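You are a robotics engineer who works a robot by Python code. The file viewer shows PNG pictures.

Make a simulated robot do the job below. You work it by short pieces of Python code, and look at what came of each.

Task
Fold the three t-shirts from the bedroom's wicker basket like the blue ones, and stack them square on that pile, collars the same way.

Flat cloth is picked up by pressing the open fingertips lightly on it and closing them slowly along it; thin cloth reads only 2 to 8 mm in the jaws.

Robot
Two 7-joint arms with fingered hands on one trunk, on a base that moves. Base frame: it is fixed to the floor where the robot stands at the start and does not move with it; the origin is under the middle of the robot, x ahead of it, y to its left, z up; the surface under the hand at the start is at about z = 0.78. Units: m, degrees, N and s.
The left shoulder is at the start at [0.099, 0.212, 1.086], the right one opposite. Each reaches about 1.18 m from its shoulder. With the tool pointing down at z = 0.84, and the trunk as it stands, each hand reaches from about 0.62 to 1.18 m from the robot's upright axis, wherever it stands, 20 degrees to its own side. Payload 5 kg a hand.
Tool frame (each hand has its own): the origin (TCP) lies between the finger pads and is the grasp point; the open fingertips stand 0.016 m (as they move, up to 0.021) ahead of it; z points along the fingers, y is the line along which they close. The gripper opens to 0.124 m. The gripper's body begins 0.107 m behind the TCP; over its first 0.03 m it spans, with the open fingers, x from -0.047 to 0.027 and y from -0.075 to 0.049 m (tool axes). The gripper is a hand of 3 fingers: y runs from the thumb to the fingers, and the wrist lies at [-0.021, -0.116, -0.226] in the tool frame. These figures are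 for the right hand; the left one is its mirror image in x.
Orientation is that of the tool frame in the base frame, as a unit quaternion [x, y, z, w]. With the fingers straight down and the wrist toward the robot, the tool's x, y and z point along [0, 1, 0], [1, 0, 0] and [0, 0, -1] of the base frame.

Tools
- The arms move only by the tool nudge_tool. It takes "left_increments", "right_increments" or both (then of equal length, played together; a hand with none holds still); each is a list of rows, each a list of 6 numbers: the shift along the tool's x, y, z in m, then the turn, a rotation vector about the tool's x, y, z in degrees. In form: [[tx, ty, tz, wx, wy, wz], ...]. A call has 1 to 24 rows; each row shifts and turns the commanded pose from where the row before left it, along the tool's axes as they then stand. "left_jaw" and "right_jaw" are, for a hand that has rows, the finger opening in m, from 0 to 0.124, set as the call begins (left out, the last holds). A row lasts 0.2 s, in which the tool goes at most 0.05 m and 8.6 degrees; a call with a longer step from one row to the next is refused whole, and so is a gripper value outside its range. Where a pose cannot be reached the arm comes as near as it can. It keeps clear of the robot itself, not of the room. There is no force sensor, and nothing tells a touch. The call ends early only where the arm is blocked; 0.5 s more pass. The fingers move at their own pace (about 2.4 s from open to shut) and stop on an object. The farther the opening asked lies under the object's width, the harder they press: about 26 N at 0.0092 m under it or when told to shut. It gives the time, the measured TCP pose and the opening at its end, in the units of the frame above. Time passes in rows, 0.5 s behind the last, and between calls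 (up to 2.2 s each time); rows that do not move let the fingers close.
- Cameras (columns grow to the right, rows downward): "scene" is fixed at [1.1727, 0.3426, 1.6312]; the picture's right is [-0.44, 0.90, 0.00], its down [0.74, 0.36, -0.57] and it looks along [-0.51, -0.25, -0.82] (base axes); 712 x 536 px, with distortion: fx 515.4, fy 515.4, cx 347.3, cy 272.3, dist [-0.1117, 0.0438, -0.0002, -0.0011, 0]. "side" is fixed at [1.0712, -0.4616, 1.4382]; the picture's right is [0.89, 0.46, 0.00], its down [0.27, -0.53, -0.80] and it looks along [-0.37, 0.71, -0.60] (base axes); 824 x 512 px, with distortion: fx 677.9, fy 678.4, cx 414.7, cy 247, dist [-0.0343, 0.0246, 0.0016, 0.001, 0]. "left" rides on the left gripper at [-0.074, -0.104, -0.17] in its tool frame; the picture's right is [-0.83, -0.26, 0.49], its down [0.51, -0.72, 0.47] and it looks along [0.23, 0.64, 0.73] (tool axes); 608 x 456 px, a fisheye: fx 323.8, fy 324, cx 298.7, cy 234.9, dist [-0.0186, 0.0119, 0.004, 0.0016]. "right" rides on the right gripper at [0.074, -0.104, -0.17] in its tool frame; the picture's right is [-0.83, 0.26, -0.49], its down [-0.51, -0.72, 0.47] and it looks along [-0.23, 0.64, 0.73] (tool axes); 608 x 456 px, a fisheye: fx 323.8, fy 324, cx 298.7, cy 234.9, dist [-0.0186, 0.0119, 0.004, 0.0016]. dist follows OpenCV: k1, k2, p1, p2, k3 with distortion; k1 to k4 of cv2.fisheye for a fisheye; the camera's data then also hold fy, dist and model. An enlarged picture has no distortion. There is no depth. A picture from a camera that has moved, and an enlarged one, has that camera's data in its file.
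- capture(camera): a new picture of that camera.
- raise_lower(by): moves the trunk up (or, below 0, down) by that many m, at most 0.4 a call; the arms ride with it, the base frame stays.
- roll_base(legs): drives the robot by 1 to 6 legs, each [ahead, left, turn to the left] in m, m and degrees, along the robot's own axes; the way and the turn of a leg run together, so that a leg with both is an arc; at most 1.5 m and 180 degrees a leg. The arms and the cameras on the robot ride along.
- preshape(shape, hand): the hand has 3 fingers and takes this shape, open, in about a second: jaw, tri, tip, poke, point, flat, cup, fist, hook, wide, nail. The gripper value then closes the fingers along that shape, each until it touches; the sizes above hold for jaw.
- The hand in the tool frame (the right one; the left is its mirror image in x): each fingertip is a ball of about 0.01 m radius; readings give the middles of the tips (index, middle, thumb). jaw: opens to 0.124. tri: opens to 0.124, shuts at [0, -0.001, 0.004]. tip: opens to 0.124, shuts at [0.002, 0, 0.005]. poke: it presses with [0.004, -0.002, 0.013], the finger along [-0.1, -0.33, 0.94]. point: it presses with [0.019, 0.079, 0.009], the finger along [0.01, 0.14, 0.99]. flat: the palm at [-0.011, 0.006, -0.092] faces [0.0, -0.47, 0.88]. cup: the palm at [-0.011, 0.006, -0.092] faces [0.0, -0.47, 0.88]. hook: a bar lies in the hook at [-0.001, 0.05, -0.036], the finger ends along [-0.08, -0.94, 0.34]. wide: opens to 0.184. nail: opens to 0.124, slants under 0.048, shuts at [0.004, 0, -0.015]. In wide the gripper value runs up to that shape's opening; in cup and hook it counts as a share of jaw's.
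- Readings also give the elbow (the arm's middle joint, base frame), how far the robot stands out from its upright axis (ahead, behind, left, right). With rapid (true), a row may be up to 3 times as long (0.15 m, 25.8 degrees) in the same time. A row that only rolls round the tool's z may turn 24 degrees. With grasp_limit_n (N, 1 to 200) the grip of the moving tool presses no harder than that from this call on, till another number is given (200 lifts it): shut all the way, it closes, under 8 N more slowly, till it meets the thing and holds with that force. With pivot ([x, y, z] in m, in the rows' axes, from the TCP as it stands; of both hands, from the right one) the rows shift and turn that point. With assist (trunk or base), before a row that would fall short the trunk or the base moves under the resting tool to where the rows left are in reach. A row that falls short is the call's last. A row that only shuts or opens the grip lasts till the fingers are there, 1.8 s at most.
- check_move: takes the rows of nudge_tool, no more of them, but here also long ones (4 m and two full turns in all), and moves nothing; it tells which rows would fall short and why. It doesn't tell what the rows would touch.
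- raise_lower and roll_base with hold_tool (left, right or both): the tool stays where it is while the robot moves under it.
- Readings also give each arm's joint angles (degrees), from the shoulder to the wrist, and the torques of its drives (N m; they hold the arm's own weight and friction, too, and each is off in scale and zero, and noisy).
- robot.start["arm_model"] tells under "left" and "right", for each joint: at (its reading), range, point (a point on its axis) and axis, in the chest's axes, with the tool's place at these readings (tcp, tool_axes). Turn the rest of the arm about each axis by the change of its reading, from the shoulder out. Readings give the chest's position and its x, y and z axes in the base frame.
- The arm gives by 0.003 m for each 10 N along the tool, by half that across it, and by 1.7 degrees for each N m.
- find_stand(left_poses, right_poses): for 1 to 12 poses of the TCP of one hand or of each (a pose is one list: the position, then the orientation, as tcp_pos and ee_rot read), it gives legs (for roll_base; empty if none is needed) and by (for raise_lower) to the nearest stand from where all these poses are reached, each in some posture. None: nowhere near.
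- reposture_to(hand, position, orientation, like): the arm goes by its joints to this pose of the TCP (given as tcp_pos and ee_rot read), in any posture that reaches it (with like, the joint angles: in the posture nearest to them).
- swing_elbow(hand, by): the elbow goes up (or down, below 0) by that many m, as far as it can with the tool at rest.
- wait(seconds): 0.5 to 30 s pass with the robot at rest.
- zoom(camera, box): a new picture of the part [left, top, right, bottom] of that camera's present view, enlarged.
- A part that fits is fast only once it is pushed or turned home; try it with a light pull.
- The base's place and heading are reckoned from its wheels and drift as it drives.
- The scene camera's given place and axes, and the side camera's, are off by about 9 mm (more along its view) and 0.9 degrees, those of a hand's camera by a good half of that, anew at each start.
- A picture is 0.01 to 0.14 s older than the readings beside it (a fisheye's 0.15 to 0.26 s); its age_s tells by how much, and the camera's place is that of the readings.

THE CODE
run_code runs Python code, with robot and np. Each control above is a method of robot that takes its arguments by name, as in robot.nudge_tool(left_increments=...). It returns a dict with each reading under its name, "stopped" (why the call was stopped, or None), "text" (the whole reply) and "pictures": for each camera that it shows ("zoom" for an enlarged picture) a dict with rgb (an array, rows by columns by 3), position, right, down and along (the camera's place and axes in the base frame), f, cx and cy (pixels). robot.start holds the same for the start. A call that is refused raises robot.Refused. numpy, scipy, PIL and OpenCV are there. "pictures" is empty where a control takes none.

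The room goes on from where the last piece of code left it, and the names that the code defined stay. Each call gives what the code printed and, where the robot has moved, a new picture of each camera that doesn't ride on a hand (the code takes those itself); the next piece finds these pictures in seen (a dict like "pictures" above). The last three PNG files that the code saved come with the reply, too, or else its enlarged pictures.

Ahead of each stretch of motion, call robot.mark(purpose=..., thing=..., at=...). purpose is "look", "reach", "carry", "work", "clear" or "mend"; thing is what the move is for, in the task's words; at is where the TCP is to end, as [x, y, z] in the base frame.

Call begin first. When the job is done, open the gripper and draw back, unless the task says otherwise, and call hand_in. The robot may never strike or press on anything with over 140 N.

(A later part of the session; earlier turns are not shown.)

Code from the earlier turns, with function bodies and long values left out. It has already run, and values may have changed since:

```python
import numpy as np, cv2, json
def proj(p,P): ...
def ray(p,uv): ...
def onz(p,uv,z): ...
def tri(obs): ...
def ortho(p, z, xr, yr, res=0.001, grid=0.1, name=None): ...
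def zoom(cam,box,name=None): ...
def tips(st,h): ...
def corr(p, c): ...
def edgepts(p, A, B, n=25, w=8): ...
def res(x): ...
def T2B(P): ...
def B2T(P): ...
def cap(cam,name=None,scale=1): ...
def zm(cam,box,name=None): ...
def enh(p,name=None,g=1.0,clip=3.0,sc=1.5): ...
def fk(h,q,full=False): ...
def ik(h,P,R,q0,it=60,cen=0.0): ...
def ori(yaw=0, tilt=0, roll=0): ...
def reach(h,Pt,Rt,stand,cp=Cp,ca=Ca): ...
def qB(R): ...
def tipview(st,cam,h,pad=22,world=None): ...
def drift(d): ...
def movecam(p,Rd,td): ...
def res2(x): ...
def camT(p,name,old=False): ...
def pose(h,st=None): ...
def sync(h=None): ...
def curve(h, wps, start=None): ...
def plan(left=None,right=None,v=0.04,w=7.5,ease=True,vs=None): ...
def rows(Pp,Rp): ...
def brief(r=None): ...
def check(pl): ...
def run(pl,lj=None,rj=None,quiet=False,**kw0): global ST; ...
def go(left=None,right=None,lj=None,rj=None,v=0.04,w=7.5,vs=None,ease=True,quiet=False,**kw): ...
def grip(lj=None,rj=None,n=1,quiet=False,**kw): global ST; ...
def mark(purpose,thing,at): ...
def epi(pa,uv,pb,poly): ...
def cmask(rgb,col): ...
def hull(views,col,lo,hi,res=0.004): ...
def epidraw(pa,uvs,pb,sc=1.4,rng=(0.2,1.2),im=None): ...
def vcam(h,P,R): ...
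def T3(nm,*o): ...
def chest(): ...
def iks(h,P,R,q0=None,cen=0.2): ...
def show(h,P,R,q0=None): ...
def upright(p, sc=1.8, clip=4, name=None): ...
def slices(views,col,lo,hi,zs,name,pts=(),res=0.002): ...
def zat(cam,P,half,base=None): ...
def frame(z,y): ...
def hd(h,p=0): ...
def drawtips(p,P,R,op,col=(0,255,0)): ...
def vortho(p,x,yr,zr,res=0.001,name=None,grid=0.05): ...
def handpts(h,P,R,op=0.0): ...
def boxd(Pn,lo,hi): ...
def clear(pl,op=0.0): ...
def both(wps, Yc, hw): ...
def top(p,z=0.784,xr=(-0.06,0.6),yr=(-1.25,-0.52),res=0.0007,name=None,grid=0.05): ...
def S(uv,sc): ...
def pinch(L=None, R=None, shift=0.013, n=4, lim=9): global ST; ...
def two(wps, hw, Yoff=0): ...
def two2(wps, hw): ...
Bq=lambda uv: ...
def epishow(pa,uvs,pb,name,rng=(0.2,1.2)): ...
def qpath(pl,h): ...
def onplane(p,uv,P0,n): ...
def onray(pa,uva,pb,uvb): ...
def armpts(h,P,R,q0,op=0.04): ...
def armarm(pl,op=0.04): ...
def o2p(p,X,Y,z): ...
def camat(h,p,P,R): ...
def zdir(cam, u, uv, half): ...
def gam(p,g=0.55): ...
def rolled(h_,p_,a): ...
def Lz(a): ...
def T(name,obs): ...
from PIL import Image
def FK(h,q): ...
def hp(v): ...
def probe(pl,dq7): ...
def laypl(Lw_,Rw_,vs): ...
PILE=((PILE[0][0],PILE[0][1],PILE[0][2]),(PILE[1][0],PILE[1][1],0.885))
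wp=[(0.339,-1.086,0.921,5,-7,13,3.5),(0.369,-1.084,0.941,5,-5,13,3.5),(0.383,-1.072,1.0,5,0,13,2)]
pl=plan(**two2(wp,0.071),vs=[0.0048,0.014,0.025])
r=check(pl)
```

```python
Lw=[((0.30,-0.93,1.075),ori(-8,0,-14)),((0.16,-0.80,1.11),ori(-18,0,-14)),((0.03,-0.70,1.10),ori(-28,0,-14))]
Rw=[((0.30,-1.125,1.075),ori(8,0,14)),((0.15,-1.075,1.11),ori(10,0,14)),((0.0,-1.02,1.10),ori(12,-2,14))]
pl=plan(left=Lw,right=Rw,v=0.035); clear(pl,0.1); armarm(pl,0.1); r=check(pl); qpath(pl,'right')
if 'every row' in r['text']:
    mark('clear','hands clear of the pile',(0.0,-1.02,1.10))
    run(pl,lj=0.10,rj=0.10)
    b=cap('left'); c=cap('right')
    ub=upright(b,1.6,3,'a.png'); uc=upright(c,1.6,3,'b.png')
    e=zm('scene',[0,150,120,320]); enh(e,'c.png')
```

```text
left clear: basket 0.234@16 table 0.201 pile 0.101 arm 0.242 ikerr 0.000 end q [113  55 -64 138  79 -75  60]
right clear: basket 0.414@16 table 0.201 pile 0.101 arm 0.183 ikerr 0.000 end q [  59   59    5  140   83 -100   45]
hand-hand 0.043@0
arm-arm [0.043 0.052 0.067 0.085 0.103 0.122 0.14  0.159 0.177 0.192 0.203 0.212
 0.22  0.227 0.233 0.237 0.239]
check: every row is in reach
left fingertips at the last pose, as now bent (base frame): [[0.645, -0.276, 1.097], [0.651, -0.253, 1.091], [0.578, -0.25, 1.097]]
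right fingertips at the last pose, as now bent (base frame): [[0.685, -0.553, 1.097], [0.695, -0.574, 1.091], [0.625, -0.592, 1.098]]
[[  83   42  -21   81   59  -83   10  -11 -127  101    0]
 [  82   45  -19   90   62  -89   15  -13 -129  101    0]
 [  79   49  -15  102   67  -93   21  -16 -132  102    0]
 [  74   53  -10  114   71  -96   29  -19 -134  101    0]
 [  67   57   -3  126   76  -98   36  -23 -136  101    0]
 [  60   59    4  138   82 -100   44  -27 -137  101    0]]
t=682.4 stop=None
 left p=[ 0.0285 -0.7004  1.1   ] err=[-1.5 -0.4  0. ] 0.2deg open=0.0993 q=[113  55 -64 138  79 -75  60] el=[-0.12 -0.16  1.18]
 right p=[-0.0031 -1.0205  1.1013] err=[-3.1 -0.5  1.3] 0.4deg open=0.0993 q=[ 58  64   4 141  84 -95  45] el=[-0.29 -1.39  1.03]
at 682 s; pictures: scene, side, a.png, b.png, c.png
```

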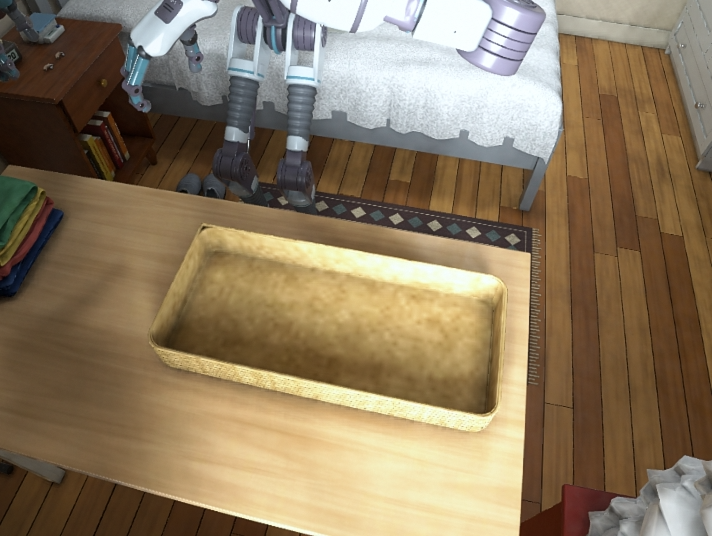

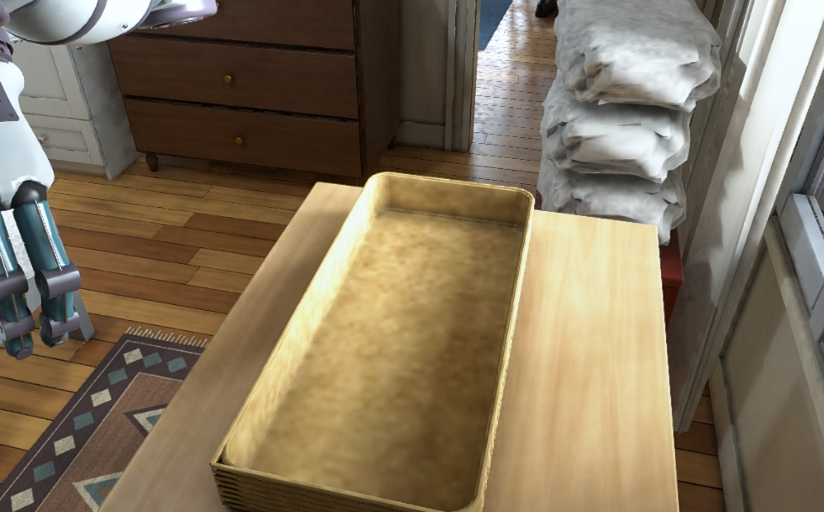

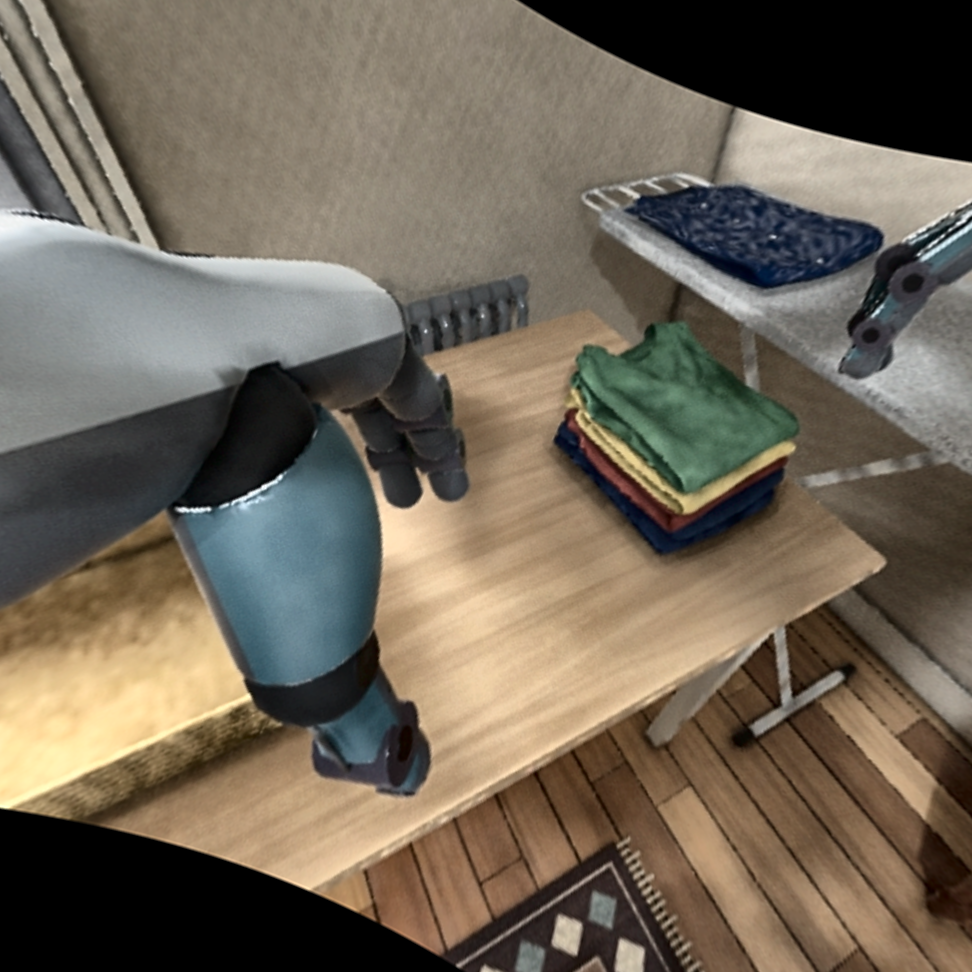

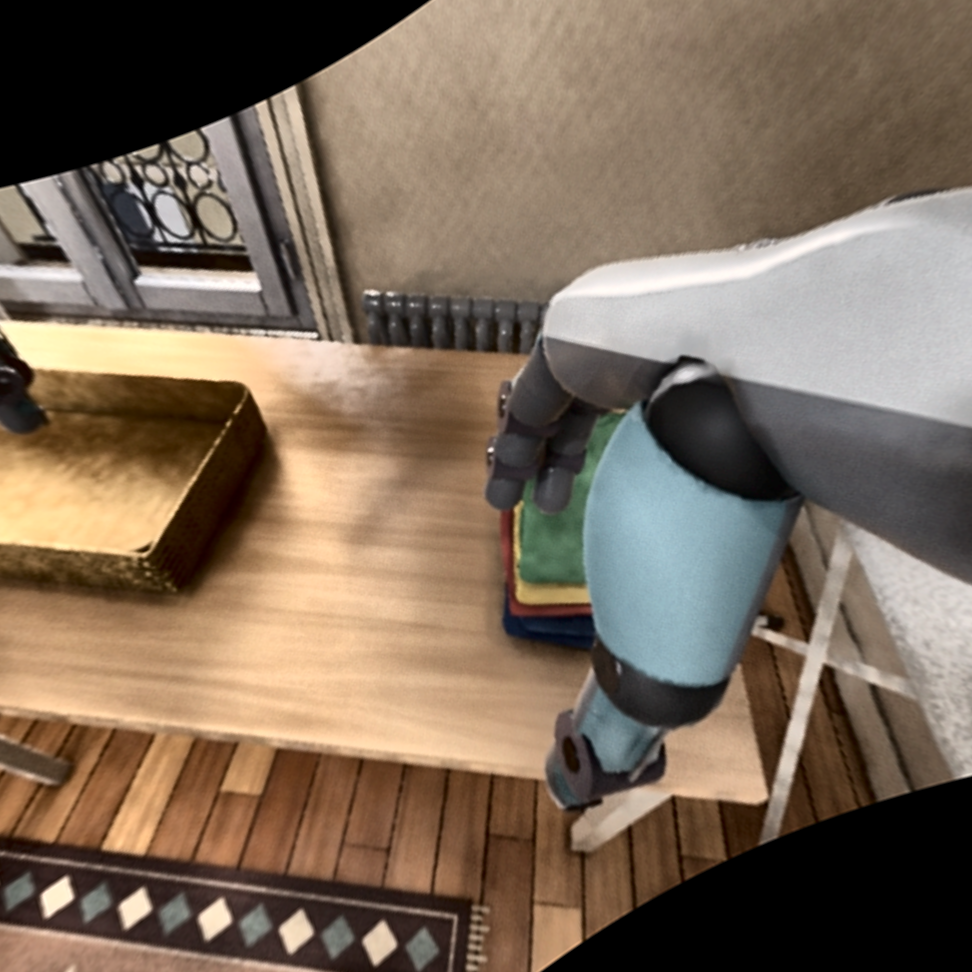

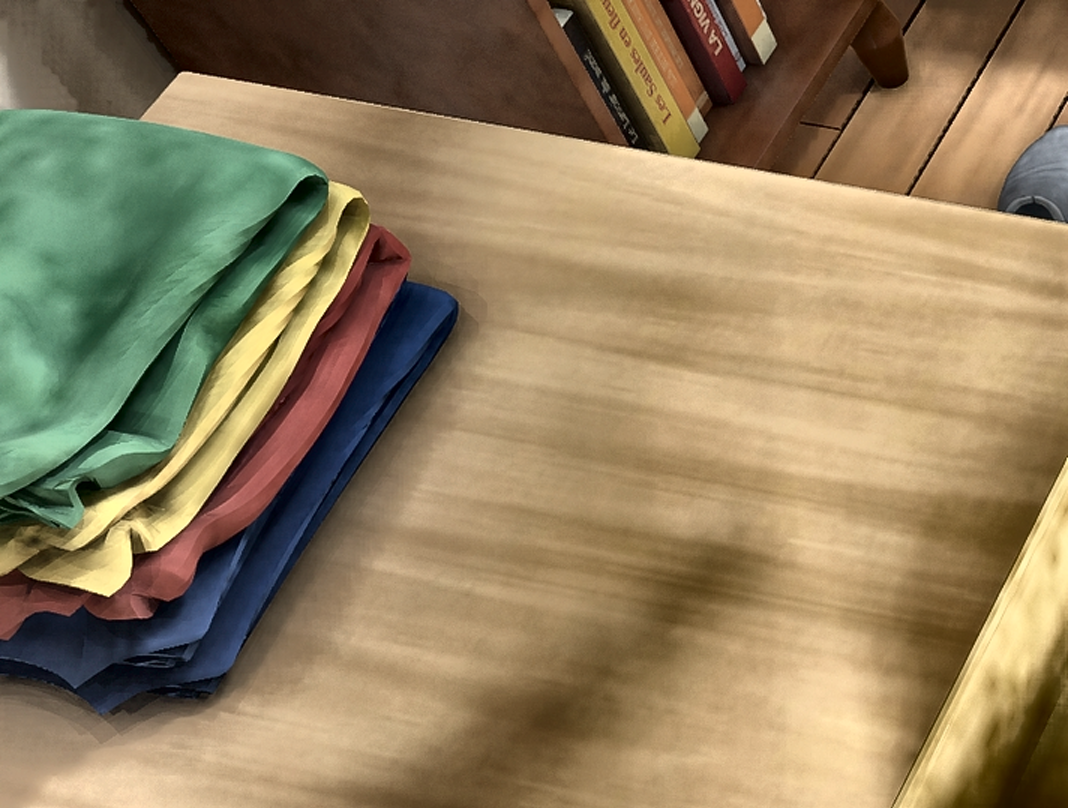

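```python
uv=proj(b,(0.23,-1.09,0.86))[0]
z=zm('left',[int(uv[0]-62),int(uv[1]-62),int(uv[0]+62),int(uv[1]+62)]); enh(z,'a.png',sc=1.6)
for n,pl_,ps in (('blue near-left',(665,548),(457,305)),('red near-left',(672,527),(408,255)),('yellow near-left',(682,507),(366,200)),('green near-left',(687,487),(326,182))):
    P,er=tri([(ub,pl_),(e,S(ps,1.5))]); print(n,P.round(3),np.round(er,3))
for n,uv_,zz in (('blue near-right',(778,490),0.795),('red near-right',(786,462),0.835),('yellow near-right',(794,447),0.86),('green near-right',(797,425),0.885)):
    print(n,onz(ub,uv_,zz).round(3))
s0=robot.start['pictures']['scene']['rgb']; s1=cap('scene')['rgb']
Image.fromarray(np.hstack([s0,s1])).save('b.png')
```

```text
blue near-left [ 0.123 -1.005  0.793] [0.002 0.002]
red near-left [ 0.126 -1.007  0.83 ] [0.001 0.001]
yellow near-left [ 0.126 -1.008  0.865] [0. 0.]
green near-left [ 0.134 -1.013  0.884] [0.002 0.002]
blue near-right [[ 0.128 -1.188  0.795]]
red near-right [[ 0.139 -1.189  0.835]]
yellow near-right [[ 0.14  -1.188  0.86 ]]
green near-right [[ 0.151 -1.189  0.885]]
at 682 s; pictures: a.png, b.png
```

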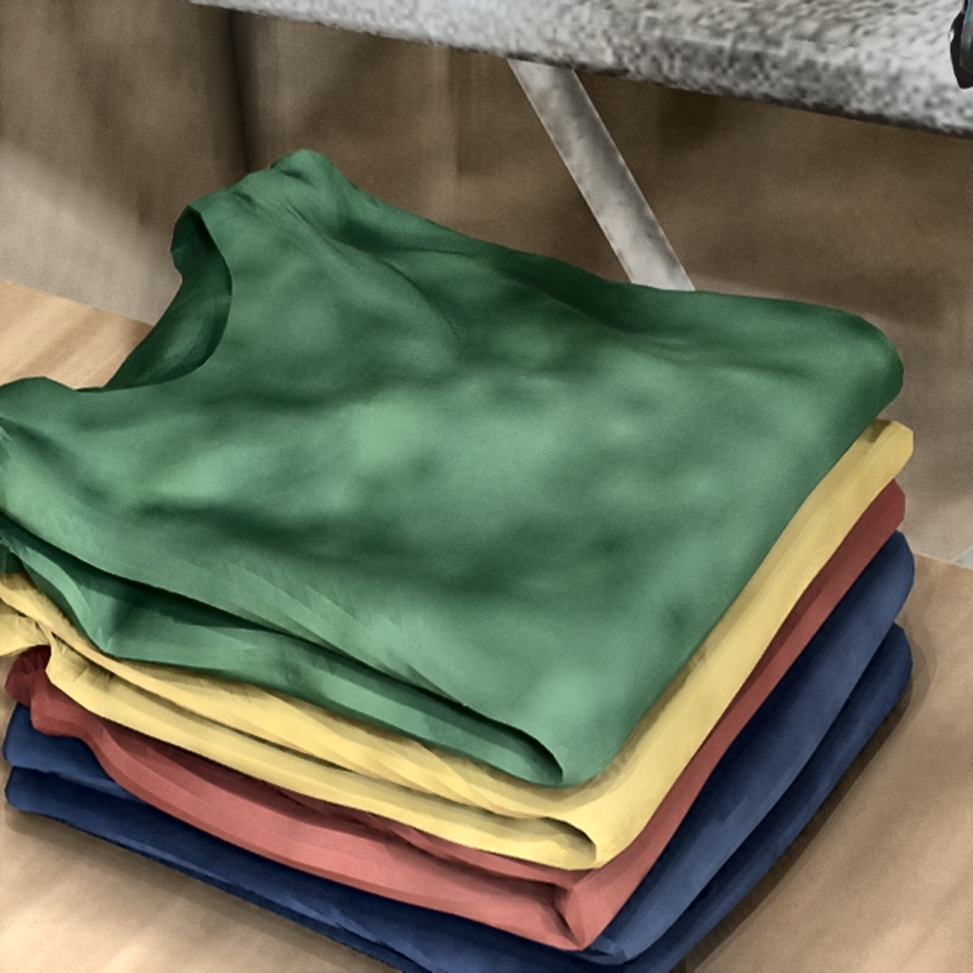

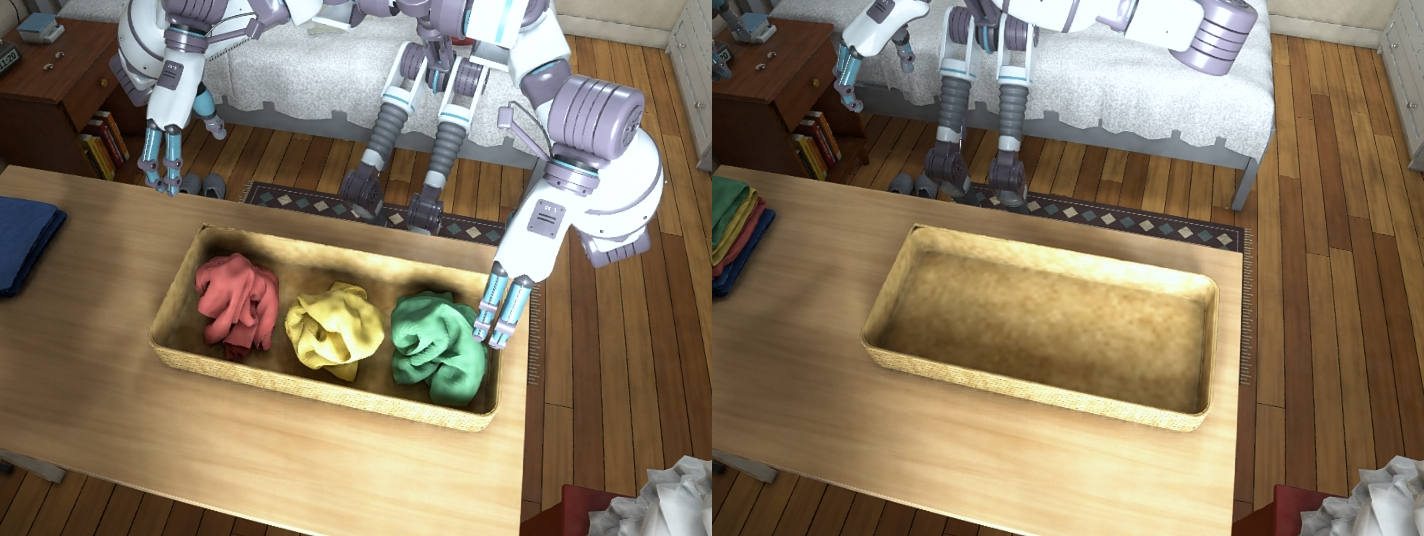

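Request:
hand_in()

```text
Handed in.
```

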